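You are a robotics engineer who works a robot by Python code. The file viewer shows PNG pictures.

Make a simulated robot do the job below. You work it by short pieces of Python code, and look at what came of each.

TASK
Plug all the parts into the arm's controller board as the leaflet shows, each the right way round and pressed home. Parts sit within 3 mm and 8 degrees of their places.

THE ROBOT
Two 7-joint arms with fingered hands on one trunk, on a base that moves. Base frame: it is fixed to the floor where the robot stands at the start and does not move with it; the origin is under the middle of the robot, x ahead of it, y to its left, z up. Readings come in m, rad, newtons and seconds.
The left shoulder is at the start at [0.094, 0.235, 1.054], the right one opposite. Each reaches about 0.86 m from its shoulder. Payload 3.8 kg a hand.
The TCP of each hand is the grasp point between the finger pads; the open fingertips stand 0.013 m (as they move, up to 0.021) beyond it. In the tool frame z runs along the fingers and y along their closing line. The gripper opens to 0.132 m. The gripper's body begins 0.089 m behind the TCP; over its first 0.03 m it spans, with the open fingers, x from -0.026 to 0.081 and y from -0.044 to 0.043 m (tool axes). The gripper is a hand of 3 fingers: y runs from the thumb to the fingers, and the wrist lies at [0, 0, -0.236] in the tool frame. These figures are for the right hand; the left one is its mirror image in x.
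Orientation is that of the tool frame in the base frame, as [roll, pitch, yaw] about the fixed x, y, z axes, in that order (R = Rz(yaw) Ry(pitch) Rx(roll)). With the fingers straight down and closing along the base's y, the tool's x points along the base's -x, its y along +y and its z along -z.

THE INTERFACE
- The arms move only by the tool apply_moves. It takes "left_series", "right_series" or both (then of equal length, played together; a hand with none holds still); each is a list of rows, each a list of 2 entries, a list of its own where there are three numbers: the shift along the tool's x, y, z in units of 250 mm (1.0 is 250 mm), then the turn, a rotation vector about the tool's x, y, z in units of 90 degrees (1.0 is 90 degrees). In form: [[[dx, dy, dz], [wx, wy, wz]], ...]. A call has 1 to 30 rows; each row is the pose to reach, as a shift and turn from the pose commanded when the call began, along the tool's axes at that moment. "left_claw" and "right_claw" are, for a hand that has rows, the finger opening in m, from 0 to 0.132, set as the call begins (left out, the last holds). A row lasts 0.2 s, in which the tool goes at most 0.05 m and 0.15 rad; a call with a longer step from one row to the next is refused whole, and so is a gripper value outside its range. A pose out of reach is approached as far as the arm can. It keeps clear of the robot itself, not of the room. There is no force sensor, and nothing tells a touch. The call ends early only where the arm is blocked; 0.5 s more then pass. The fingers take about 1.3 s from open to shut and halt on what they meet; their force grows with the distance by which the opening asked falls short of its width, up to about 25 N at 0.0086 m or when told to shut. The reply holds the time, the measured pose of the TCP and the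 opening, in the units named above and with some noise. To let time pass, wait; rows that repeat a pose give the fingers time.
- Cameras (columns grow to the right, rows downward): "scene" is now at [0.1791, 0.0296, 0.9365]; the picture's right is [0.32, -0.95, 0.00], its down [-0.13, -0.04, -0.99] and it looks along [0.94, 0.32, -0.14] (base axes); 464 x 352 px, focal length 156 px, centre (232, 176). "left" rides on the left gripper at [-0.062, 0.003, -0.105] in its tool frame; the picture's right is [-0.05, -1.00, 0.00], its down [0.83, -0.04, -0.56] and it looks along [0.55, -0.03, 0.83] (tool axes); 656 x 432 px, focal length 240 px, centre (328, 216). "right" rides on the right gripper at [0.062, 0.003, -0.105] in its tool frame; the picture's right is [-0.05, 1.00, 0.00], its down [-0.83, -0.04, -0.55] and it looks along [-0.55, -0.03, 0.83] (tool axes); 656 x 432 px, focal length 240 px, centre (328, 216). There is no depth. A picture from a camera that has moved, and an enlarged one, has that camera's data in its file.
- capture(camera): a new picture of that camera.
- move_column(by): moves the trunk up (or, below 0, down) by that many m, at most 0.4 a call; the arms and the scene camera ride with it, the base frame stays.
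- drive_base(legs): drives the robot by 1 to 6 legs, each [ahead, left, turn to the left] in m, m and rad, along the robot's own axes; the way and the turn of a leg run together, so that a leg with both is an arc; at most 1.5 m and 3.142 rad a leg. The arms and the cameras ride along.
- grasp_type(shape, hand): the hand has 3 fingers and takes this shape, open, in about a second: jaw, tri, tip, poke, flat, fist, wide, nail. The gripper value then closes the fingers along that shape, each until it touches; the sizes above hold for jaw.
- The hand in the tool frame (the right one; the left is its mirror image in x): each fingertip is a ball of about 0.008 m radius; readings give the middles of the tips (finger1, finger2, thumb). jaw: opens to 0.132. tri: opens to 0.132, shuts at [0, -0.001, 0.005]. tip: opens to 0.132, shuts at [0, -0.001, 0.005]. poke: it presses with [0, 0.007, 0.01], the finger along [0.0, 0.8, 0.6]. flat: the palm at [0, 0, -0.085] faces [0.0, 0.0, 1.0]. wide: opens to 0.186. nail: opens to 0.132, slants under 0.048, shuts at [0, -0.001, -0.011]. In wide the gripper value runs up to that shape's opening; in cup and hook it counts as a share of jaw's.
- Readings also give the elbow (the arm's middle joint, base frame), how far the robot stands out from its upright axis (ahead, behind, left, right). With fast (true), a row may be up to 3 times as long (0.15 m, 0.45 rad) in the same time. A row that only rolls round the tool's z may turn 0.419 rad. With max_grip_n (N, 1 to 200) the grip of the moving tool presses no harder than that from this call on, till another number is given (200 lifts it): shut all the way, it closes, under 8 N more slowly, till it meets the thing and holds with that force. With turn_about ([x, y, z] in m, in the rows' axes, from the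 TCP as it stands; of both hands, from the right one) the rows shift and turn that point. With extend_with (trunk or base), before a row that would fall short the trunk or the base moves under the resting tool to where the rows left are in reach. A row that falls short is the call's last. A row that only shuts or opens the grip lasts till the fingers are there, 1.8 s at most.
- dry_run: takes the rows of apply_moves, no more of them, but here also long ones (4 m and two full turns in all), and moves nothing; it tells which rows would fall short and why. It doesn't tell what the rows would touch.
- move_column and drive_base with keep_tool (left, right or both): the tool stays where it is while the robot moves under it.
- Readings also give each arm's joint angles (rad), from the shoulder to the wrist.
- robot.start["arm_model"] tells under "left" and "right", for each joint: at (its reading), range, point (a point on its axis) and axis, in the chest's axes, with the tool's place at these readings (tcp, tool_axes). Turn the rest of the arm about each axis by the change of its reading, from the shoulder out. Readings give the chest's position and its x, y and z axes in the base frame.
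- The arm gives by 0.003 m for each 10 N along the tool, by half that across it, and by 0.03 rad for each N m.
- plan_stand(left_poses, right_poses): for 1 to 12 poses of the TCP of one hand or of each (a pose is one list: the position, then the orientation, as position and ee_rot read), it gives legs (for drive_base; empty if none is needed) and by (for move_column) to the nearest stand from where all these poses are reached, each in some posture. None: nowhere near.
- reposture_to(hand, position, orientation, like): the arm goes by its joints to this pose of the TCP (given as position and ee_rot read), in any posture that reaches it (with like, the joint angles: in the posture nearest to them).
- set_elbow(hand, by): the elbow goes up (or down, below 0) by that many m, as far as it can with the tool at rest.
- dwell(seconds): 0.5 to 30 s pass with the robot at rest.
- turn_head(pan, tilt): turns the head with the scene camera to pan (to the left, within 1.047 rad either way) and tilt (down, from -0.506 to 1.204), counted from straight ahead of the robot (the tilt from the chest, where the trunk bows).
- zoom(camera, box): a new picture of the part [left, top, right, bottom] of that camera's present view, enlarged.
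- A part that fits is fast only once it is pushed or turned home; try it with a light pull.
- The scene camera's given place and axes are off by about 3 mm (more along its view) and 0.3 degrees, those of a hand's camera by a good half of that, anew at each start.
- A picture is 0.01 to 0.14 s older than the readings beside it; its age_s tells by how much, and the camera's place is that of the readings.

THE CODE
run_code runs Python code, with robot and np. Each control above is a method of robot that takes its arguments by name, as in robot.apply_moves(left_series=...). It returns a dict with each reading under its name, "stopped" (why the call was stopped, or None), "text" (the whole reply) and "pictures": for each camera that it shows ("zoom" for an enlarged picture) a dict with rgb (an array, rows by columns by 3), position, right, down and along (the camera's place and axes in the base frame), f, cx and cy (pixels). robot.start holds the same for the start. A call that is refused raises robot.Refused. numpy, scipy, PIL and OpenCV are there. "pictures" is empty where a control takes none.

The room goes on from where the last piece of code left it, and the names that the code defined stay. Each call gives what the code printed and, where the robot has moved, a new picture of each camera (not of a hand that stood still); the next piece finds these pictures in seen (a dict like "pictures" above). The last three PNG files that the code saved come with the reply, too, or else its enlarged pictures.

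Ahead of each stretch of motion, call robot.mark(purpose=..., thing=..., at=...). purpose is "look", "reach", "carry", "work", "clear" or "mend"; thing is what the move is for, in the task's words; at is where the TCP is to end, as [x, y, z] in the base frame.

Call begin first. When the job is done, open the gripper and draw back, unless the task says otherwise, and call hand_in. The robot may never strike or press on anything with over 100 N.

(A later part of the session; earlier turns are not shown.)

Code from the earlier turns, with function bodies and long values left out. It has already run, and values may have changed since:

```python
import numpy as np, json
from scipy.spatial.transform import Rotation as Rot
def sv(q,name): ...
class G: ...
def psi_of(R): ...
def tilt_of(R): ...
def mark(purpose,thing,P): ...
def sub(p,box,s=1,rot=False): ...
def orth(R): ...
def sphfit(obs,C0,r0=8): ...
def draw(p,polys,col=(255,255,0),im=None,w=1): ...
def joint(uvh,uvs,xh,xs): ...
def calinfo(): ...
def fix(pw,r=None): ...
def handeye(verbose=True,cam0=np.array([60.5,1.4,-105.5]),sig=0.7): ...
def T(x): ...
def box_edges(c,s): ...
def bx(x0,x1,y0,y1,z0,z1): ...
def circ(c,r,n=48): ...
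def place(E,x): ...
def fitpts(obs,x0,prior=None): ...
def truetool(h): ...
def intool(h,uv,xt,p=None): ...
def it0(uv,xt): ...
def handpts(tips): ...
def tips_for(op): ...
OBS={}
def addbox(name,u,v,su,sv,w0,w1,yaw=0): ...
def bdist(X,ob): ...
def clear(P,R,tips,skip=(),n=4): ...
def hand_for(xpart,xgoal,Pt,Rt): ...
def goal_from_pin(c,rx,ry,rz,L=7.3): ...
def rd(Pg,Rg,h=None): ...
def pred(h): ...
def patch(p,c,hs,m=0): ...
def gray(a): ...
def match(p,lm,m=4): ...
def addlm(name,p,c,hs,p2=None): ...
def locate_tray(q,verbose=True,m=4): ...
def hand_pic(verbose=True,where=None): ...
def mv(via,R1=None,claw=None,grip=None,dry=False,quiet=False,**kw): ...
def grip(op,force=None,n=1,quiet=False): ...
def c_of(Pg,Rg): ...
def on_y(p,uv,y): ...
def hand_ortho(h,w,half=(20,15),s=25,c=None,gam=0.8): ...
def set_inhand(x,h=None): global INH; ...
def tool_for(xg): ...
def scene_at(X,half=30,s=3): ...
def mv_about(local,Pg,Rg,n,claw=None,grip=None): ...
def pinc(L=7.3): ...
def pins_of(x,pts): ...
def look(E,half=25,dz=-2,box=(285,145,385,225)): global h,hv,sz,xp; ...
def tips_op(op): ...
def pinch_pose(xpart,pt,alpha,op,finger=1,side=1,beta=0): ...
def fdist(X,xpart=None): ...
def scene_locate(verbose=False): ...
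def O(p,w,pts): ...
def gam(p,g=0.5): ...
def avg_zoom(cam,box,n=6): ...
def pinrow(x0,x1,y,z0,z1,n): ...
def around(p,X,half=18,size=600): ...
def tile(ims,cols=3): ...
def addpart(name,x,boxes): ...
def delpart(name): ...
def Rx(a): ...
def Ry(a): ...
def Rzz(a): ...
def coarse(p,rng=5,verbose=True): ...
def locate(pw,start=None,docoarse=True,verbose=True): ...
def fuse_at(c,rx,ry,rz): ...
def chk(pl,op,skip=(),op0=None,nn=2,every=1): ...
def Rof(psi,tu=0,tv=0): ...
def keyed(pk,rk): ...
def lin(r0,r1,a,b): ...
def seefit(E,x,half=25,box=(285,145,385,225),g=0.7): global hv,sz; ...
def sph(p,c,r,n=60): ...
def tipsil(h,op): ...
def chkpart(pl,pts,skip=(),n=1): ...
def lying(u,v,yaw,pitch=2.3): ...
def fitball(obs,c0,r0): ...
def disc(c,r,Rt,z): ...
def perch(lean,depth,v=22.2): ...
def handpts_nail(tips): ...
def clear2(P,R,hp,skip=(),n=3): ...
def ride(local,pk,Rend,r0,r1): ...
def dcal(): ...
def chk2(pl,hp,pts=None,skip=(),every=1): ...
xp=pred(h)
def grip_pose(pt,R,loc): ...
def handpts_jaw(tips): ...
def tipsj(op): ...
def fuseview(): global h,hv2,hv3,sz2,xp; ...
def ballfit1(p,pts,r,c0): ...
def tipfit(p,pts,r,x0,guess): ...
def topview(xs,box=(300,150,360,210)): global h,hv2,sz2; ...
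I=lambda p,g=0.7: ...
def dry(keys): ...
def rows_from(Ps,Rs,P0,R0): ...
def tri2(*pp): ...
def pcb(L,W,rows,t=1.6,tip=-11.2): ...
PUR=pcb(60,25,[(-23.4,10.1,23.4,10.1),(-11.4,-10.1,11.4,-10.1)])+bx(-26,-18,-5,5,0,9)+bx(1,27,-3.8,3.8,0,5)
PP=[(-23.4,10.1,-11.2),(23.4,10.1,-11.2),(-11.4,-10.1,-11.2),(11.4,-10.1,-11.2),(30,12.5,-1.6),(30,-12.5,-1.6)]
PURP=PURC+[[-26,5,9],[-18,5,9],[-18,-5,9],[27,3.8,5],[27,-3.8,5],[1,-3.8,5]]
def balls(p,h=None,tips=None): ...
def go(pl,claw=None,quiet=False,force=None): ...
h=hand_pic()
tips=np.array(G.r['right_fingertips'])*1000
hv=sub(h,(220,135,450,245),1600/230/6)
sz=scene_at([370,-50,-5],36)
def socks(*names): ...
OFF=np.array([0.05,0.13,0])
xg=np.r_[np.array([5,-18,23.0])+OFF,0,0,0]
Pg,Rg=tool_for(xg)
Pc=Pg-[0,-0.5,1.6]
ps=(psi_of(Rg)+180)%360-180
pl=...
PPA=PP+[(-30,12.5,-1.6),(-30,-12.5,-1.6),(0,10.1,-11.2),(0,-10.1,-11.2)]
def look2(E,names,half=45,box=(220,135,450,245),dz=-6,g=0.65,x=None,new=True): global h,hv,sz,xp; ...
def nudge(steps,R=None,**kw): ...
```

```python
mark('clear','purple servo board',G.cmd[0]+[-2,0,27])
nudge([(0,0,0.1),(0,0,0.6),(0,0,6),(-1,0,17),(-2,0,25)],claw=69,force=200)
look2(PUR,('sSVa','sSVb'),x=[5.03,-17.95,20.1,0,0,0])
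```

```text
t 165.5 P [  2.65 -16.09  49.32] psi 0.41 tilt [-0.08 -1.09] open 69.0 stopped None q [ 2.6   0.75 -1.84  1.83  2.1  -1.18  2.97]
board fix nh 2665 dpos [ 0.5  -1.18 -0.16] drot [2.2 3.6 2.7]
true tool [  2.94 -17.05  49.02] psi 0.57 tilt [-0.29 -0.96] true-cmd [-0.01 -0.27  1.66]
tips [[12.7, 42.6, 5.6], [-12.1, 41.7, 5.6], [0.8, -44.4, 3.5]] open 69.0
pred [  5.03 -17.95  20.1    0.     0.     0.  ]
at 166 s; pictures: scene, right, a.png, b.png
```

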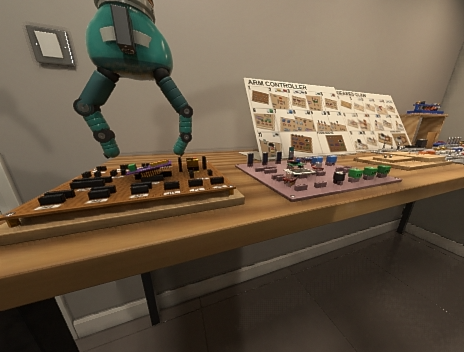

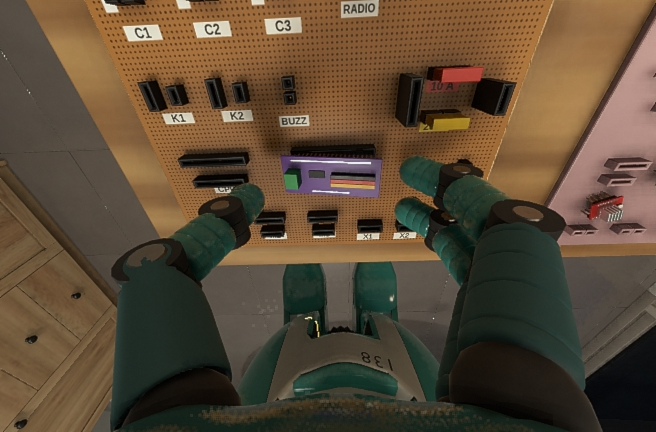

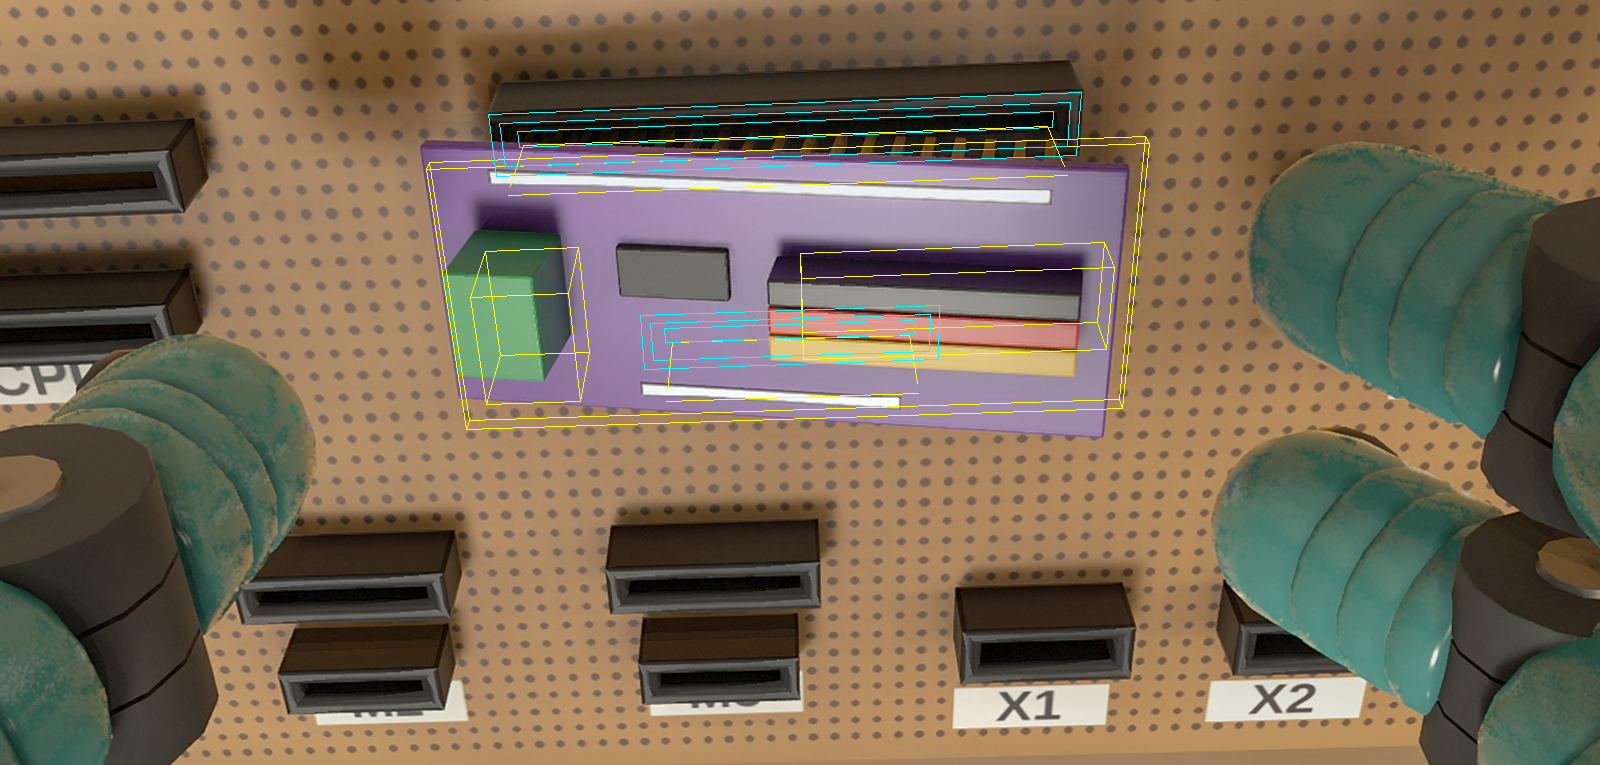

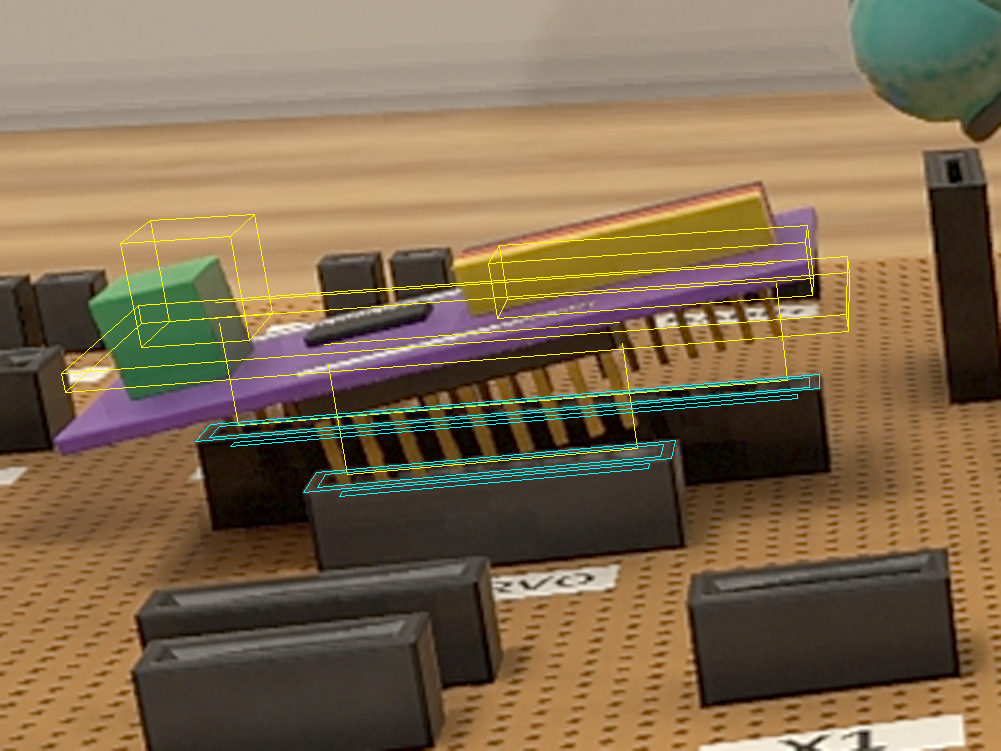

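```python
xq,res=fitpts([(hv,PURP,[[421,146],[1128,171],[1103,437],[465,401],[446,274],[532,276],[543,381],[1081,294],[1075,377],[770,360]]),(sz,[[-30,-12.5,0],[30,12.5,0],[-26,-5,9],[27,-3.8,5]],[[54,437],[815,208],[89,301],[766,193]])],[3,-18,20,0,-9,0],prior=[50,50,50,50,50,50]);print(xq.round(2),res.round(2))
print(pins_of(xq,PPA).round(1).tolist())
look2(PUR,('sSVa','sSVb'),x=xq,new=False)
```

```text
[  3.06 -17.94  20.02  -0.35 -10.14  -0.07] [-0.09  0.02  0.3  -0.22  0.26  0.2  -0.55  0.06 -0.34 -0.13  0.14  0.04  0.3   0.19  0.26 -0.07  0.2  -0.03  0.03  0.05 -0.02  0.14  0.06 -0.08  0.    0.14
 -0.47  0.17  0.    0.    0.   -0.   -0.   -0.  ]
[[-18.0, -7.9, 4.8], [28.1, -7.9, 13.0], [-6.2, -28.1, 7.0], [16.2, -28.1, 11.1], [32.9, -5.5, 23.6], [32.8, -30.5, 23.8], [-26.2, -5.4, 13.1], [-26.2, -30.4, 13.2], [5.0, -7.9, 8.9], [5.0, -28.1, 9.0]]
pred [  3.06 -17.94  20.02  -0.35 -10.14  -0.07]
at 166 s; pictures: a.png, b.png
```

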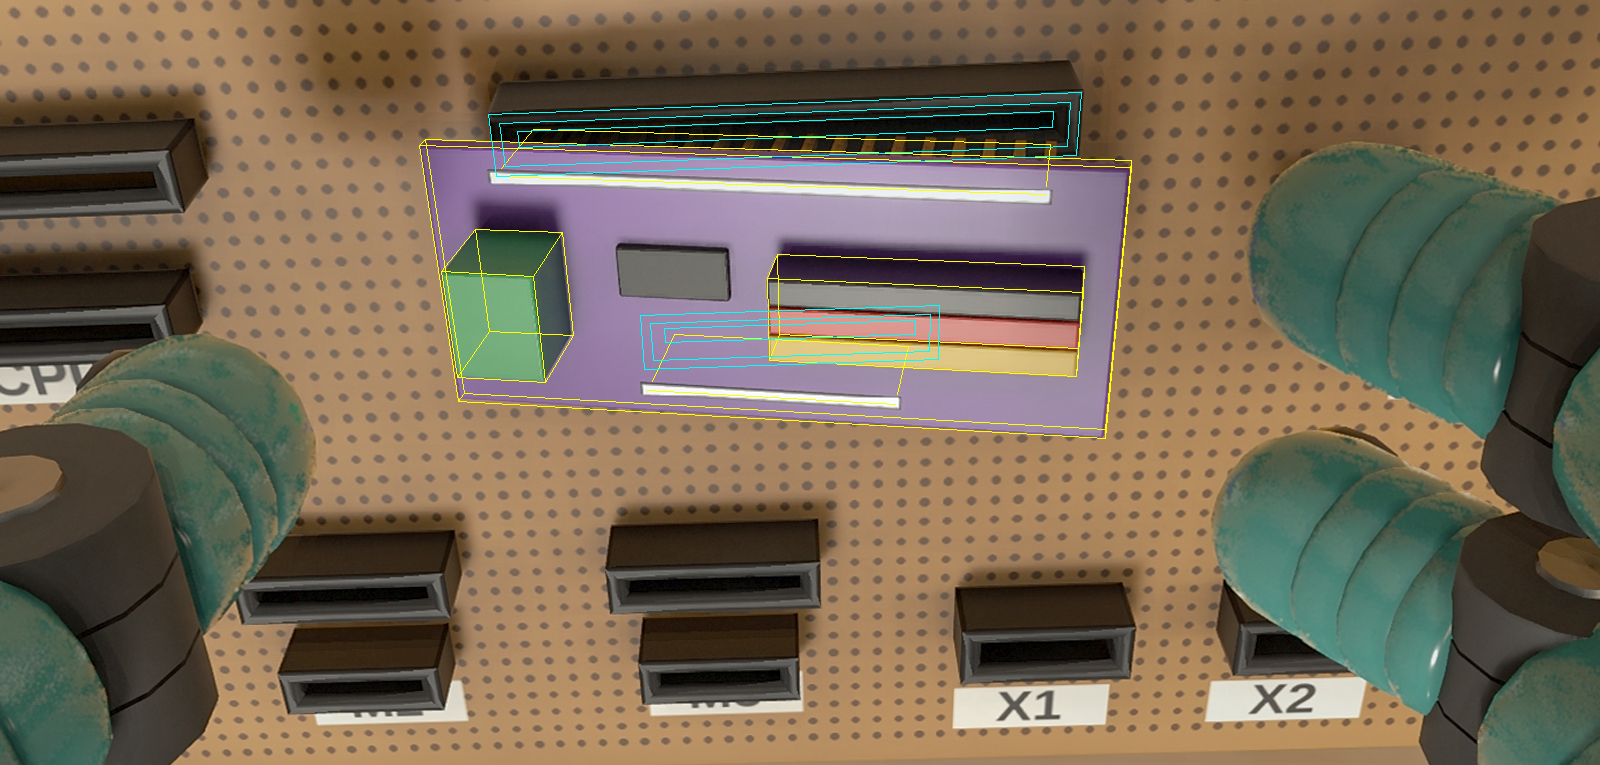

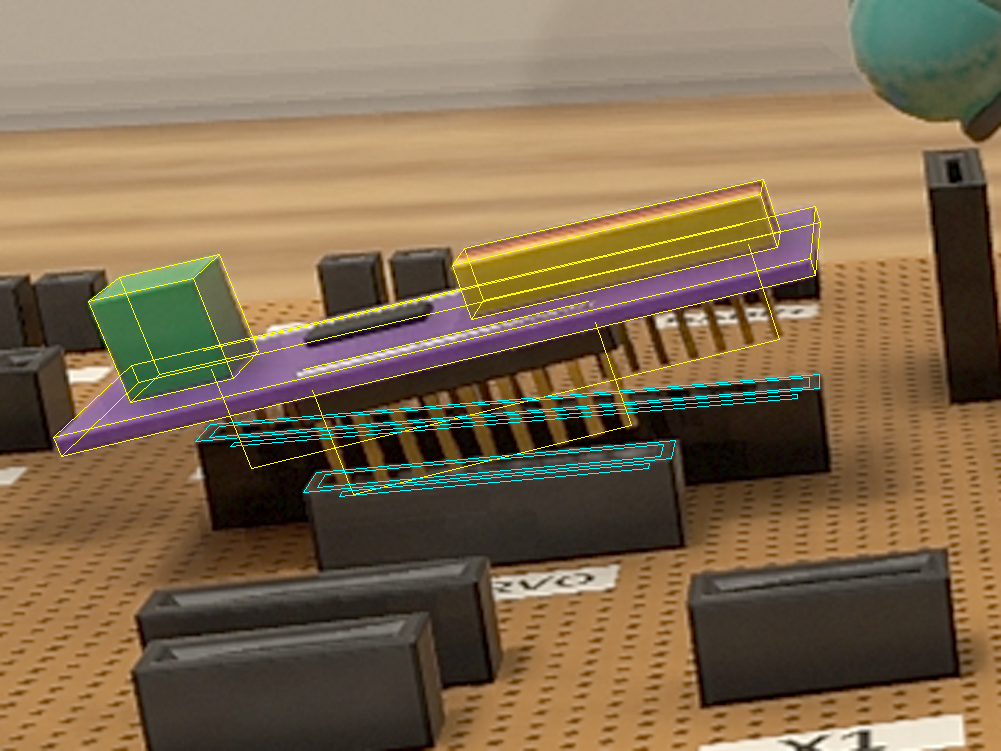

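```python
Rg=Rof(1.0,0,0);Pc,Rc=c_of(np.array([8.4,-17.95,34.8]),Rg);Pc+=[0,0.4,-0.6];P0=G.cmd[0]
pl=keyed([(2,P0+[1.5,0,1]),(3,P0+[2.5,0,-1]),(5,Pc+[-1.5,0,4]),(6,Pc+[-0.7,0,1.8]),(7,Pc)],[(3,psi_of(Rc),*tilt_of(Rc))])
mark('work','purple servo board',[8.4,-18,27.7]);go(pl,claw=4)
look2(PUR,('sSVa','sSVb'),x=[5.03,-17.95,20.1,0,0,0])
```

```text
rows 7 max step 5.0 mm 0.009 rad
t 167.4 P [  8.5  -17.61  36.92] psi 0.99 tilt [-0.09 -0.06] open 27.3 stopped None q [ 2.59  0.76 -1.86  1.87  2.06 -1.14  2.99]
board fix nh 2413 dpos [ 0.14 -1.16  0.45] drot [0.  2.4 1.1]
true tool [  8.45 -18.77  37.37] psi 1.05 tilt [-0.23 -0.06] true-cmd [ 0.04 -1.5   4.83]
tips [[12.1, 25.0, 6.4], [-12.1, 23.8, 6.0], [0.7, -22.6, 5.1]] open 27.3
pred [  5.03 -17.95  20.1    0.     0.     0.  ]
at 167 s; pictures: scene, right, a.png, b.png
```

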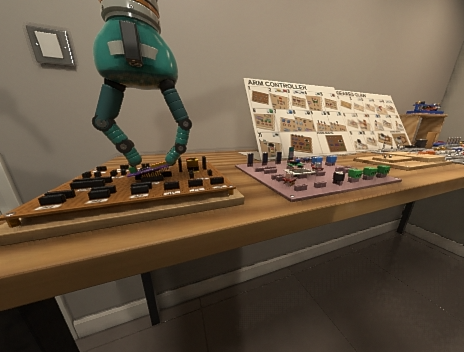

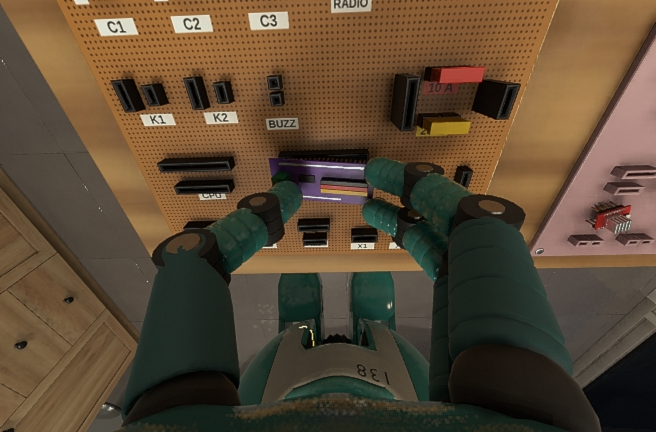

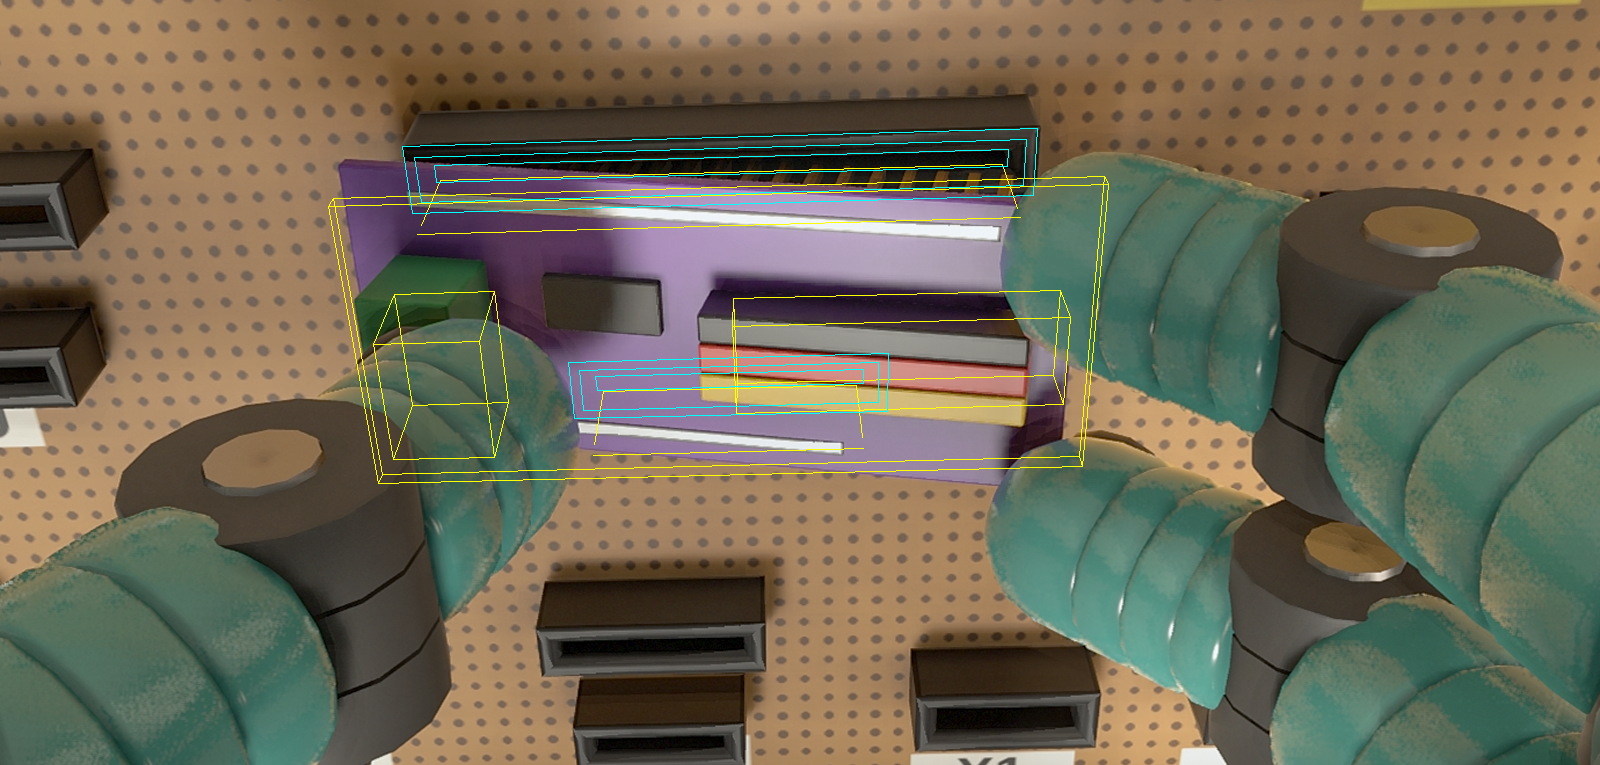

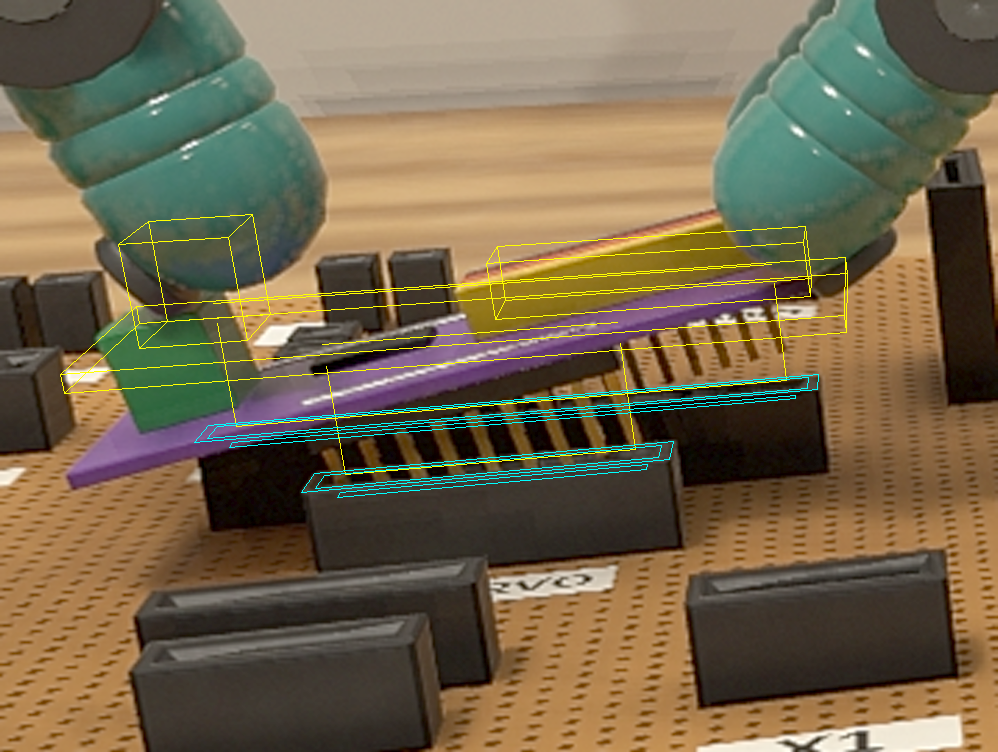

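```python
mark('mend','purple servo board',[8,-18,46])
nudge([(0,0.4,4),(-0.5,0.8,9),(-1,0.8,12),(-1,0.8,12)])
look2(PUR,('sSVa','sSVb'),x=[3.5,-17.95,18,0,-11,0])
```

```text
t 168.7 P [  7.08 -16.44  45.22] psi 0.87 tilt [ 0.09 -0.06] open 9.5 stopped None q [ 2.6   0.76 -1.85  1.85  2.07 -1.17  2.98]
board fix nh 2484 dpos [ 0.19 -0.72  0.83] drot [-1.6  1.8  3.1]
true tool [  7.26 -17.32  46.15] psi 1.05 tilt [-0.01 -0.15] true-cmd [-0.15 -0.85  1.6 ]
tips [[11.7, 15.8, 5.5], [-11.8, 16.2, 5.1], [-0.2, -12.0, 4.3]] open 9.5
pred [  3.5  -17.95  18.     0.   -11.     0.  ]
at 169 s; pictures: scene, right, a.png, b.png
```

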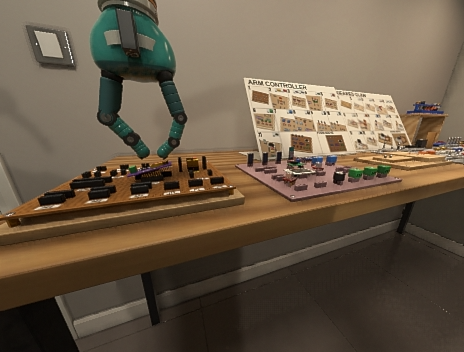

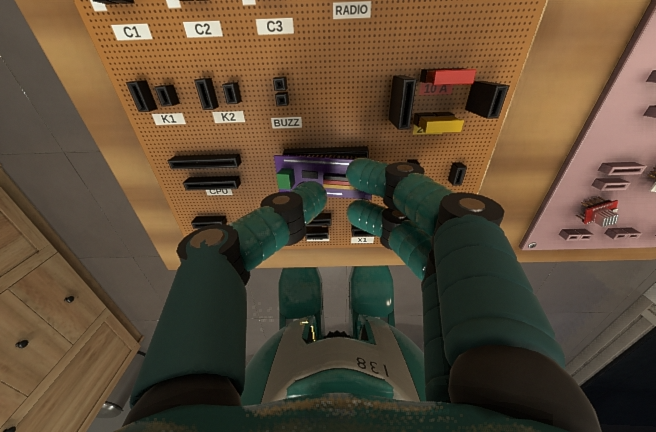

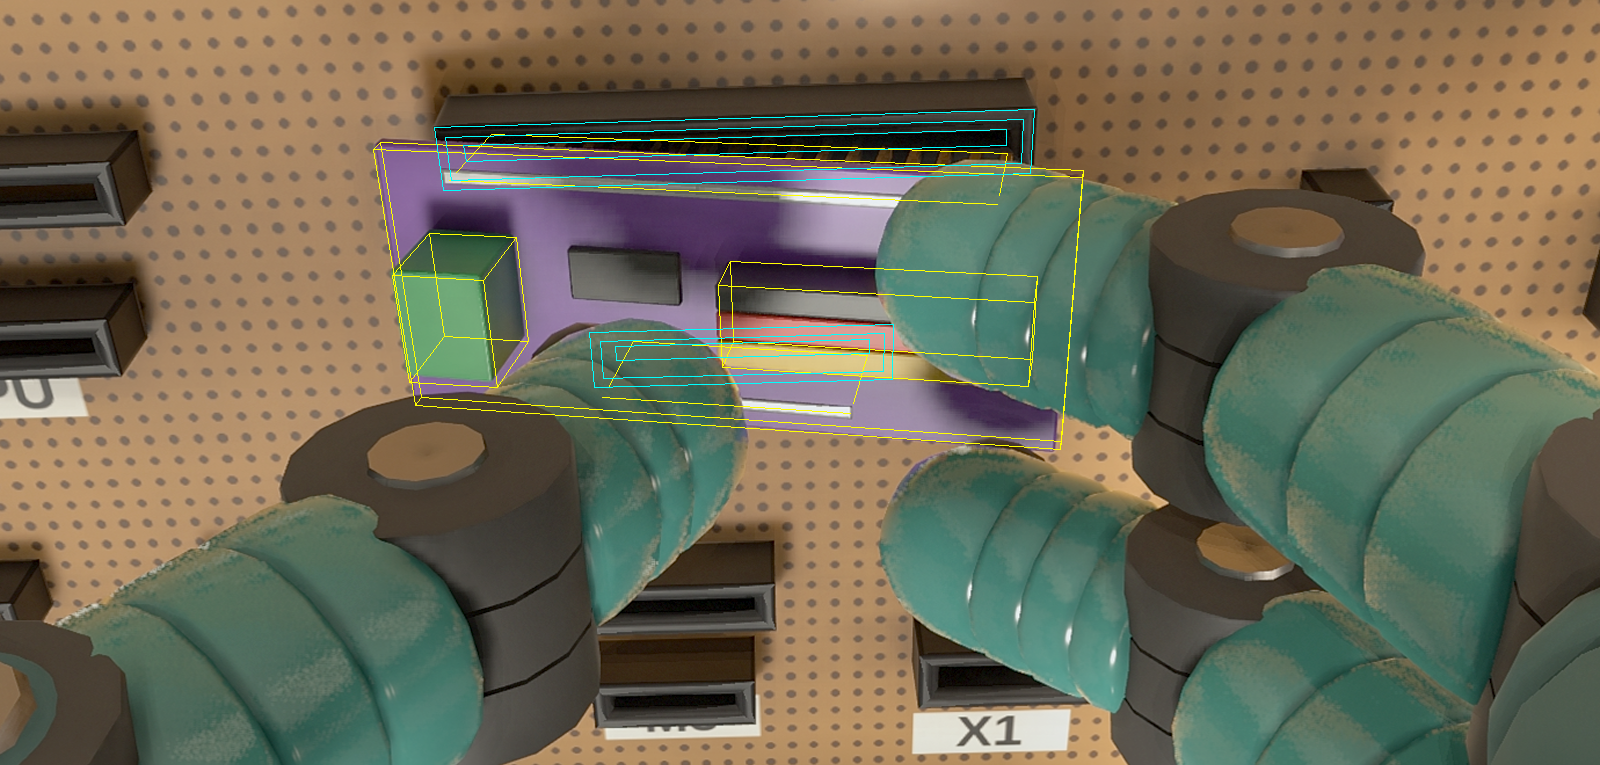

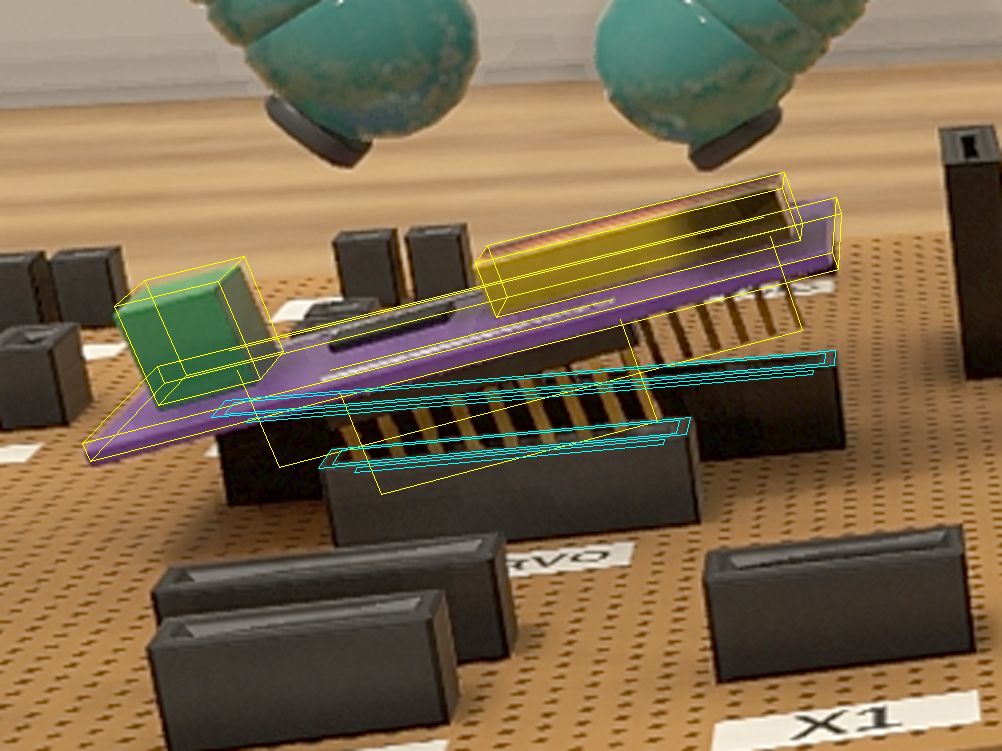

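```python
r=robot.capture(camera='right');print(r['text'][:600])
look2(PUR,('sSVa','sSVb'),x=[3.5,-17.95,18,0,-11,0])
```

```text
taken
board fix nh 2482 dpos [ 0.19 -0.71  0.83] drot [-1.6  1.8  3.1]
true tool [  7.26 -17.32  46.15] psi 1.05 tilt [-0.01 -0.15] true-cmd [-0.15 -0.85  1.6 ]
tips [[11.7, 15.8, 5.5], [-11.8, 16.2, 5.1], [-0.2, -12.0, 4.3]] open 9.5
pred [  3.5  -17.95  18.     0.   -11.     0.  ]
at 169 s; pictures: a.png, b.png
```

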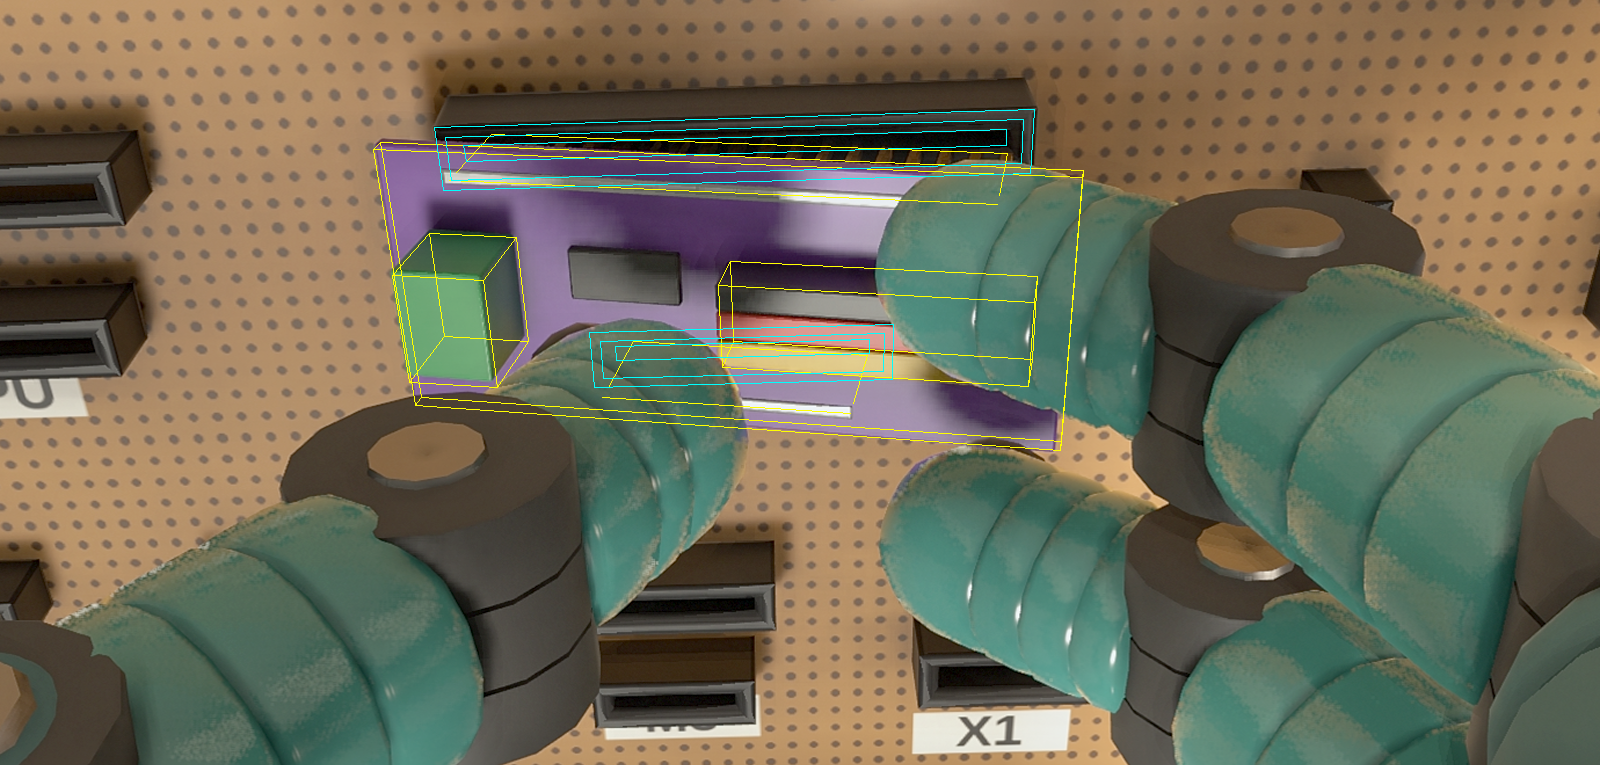

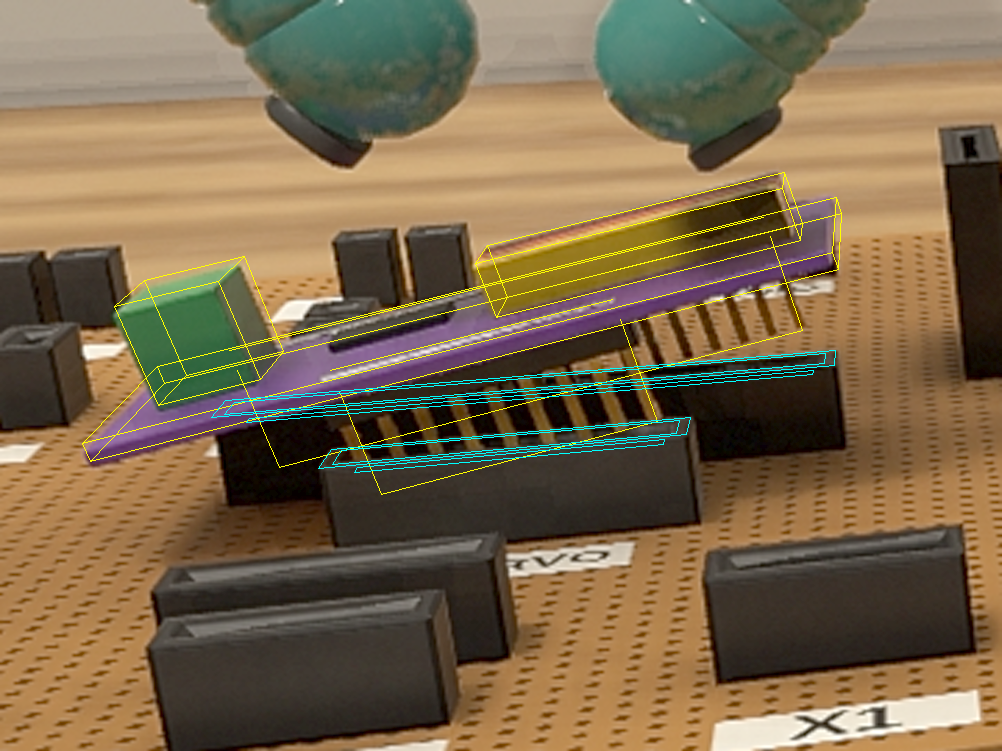

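```python
mark('work','purple servo board',[7.5,-18,27.9])
z0=G.cmd[0][2]
nudge([(-0.3,-0.2,z-z0) for z in (39,35)]+[(0.3,-0.2,z-z0) for z in (32,29,25.5,22,19.5,18)])
look2(PUR,('sSVa','sSVb'),x=[5.03,-17.95,12.7,0,0,0])
```

```text
t 170.8 P [  7.81 -15.4   27.42] psi 1.04 tilt [-0.26  0.05] open 5.5 stopped None q [ 2.58  0.74 -1.88  1.87  2.04 -1.12  3.  ]
board fix nh 2339 dpos [-0.72 -2.12 -0.48] drot [1.5 2.  1.5]
true tool [  6.97 -17.37  26.85] psi 1.13 tilt [-0.38  0.14] true-cmd [-0.75 -0.69  8.85]
tips [[11.8, 9.5, 4.9], [-12.3, 11.0, 5.1], [0.2, -10.4, 2.4]] open 5.5
pred [  5.03 -17.95  12.7    0.     0.     0.  ]
at 171 s; pictures: scene, right, a.png, b.png
```

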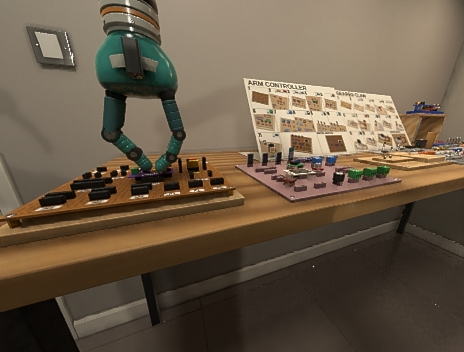

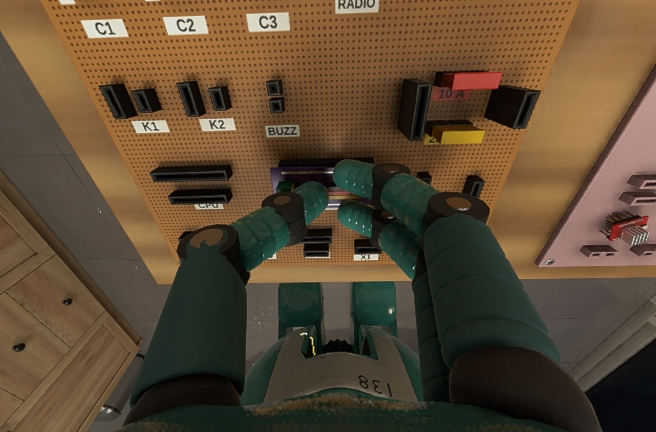

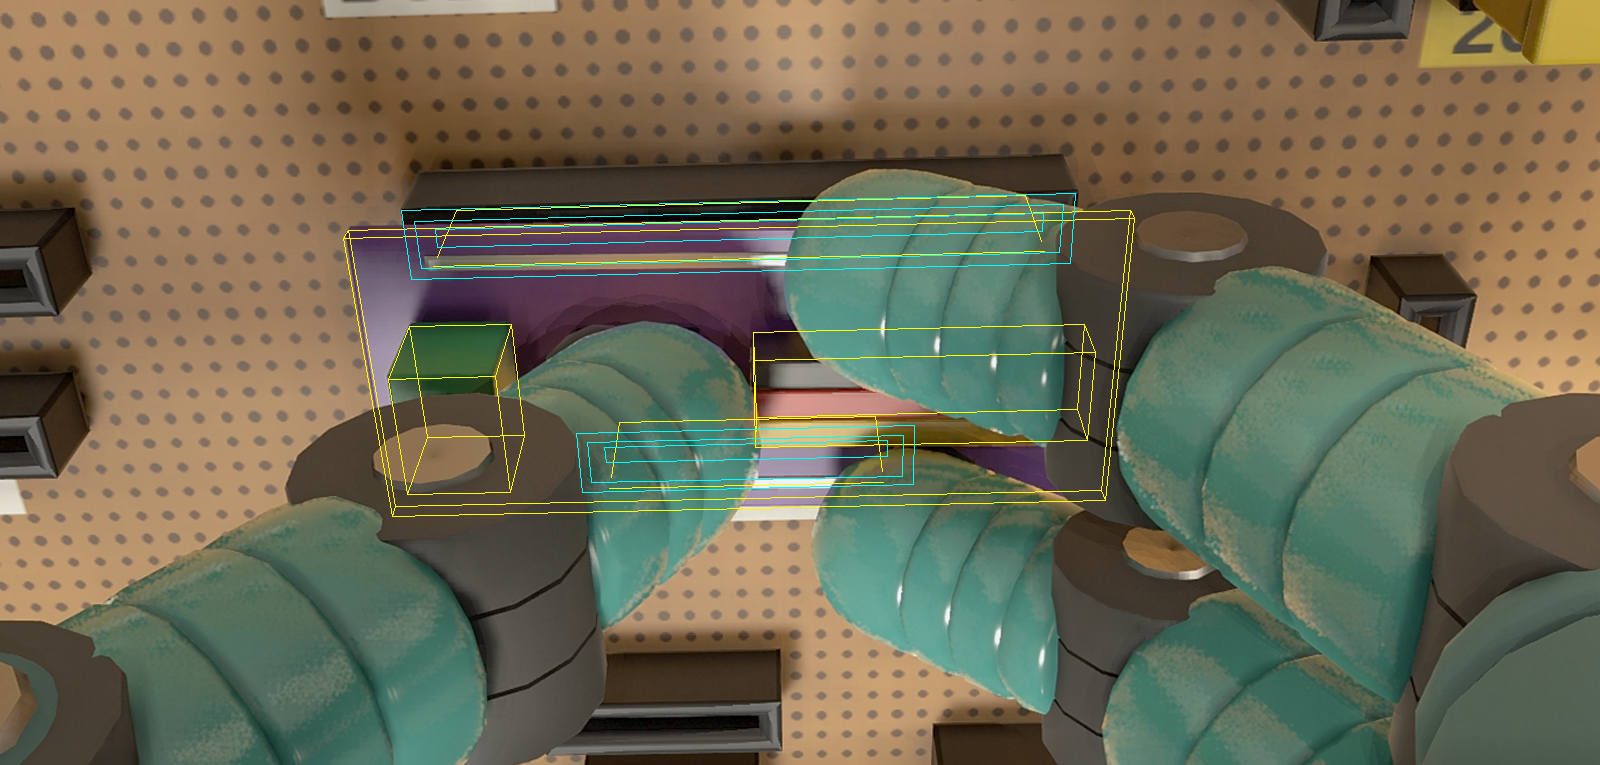

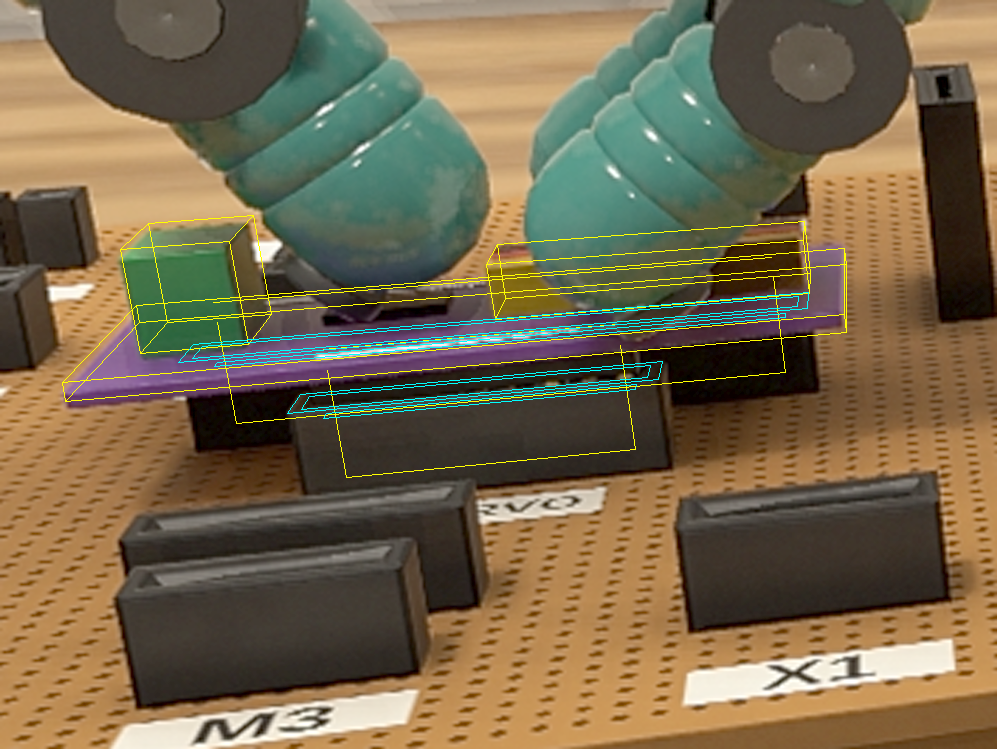

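```python
nudge([(0.2,-0.2,-1.2),(0.4,-0.3,-2.6)],R=Rof(1.5,-1.2*-1*-1 if False else -1.5,0) if False else Rof(1.5,-1.5*1,0)) if False else None
R1_=Rof(1.5,-1.5,0);d=(np.array([[0,10,15],[0,-12,14]])@R1_.T);print(d)  # which way does the tilt lower the fingers?
R2_=Rof(1.5,1.5,0);print(np.array([[0,10,15],[0,-12,14]])@R2_.T)
sv(gam(scene_at([12,-28,9],22),0.5),'b.png')
```

```text
[[  9.6005   0.2617 -15.2566]
 [-12.3583  -0.314  -13.6811]]
[[ 10.3858   0.2617 -14.7331]
 [-11.6253  -0.314  -14.3093]]
at 171 s; pictures: b.png
```

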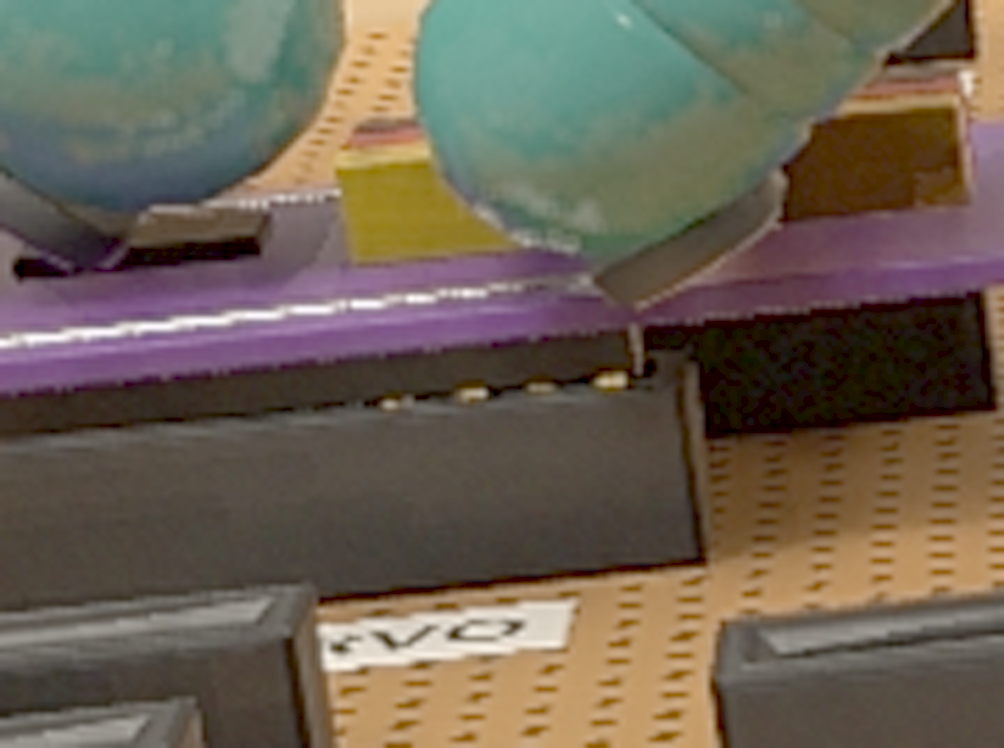

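```python
Rc=Rof(psi_of(G.cmd[1])+0.5,tilt_of(G.cmd[1])[0]-1.6,tilt_of(G.cmd[1])[1])
nudge([(0.5,-0.2,-1.3),(0.9,-0.3,-2.6)],R=Rc)
look2(PUR,('sSVa','sSVb'),x=[5.03,-17.95,12.7,0,0,0])
sv(gam(scene_at([12,-28,9],22),0.5),'c.png')
```

```text
t 171.7 P [  7.92 -15.48  27.12] psi 1.18 tilt [-2.05  0.47] open 3.0 stopped None q [ 2.57  0.77 -1.87  1.89  2.02 -1.09  3.  ]
board fix nh 2330 dpos [-0.77 -1.81 -0.65] drot [-0.8  0.5  0.2]
true tool [  7.11 -17.38  26.51] psi 1.19 tilt [-2.08  0.43] true-cmd [-1.5  -0.41 11.11]
tips [[11.8, 10.0, 5.1], [-12.4, 9.6, 4.3], [0.8, -8.7, 4.3]] open 3.0
pred [  5.03 -17.95  12.7    0.     0.     0.  ]
at 172 s; pictures: scene, a.png, b.png, c.png
```

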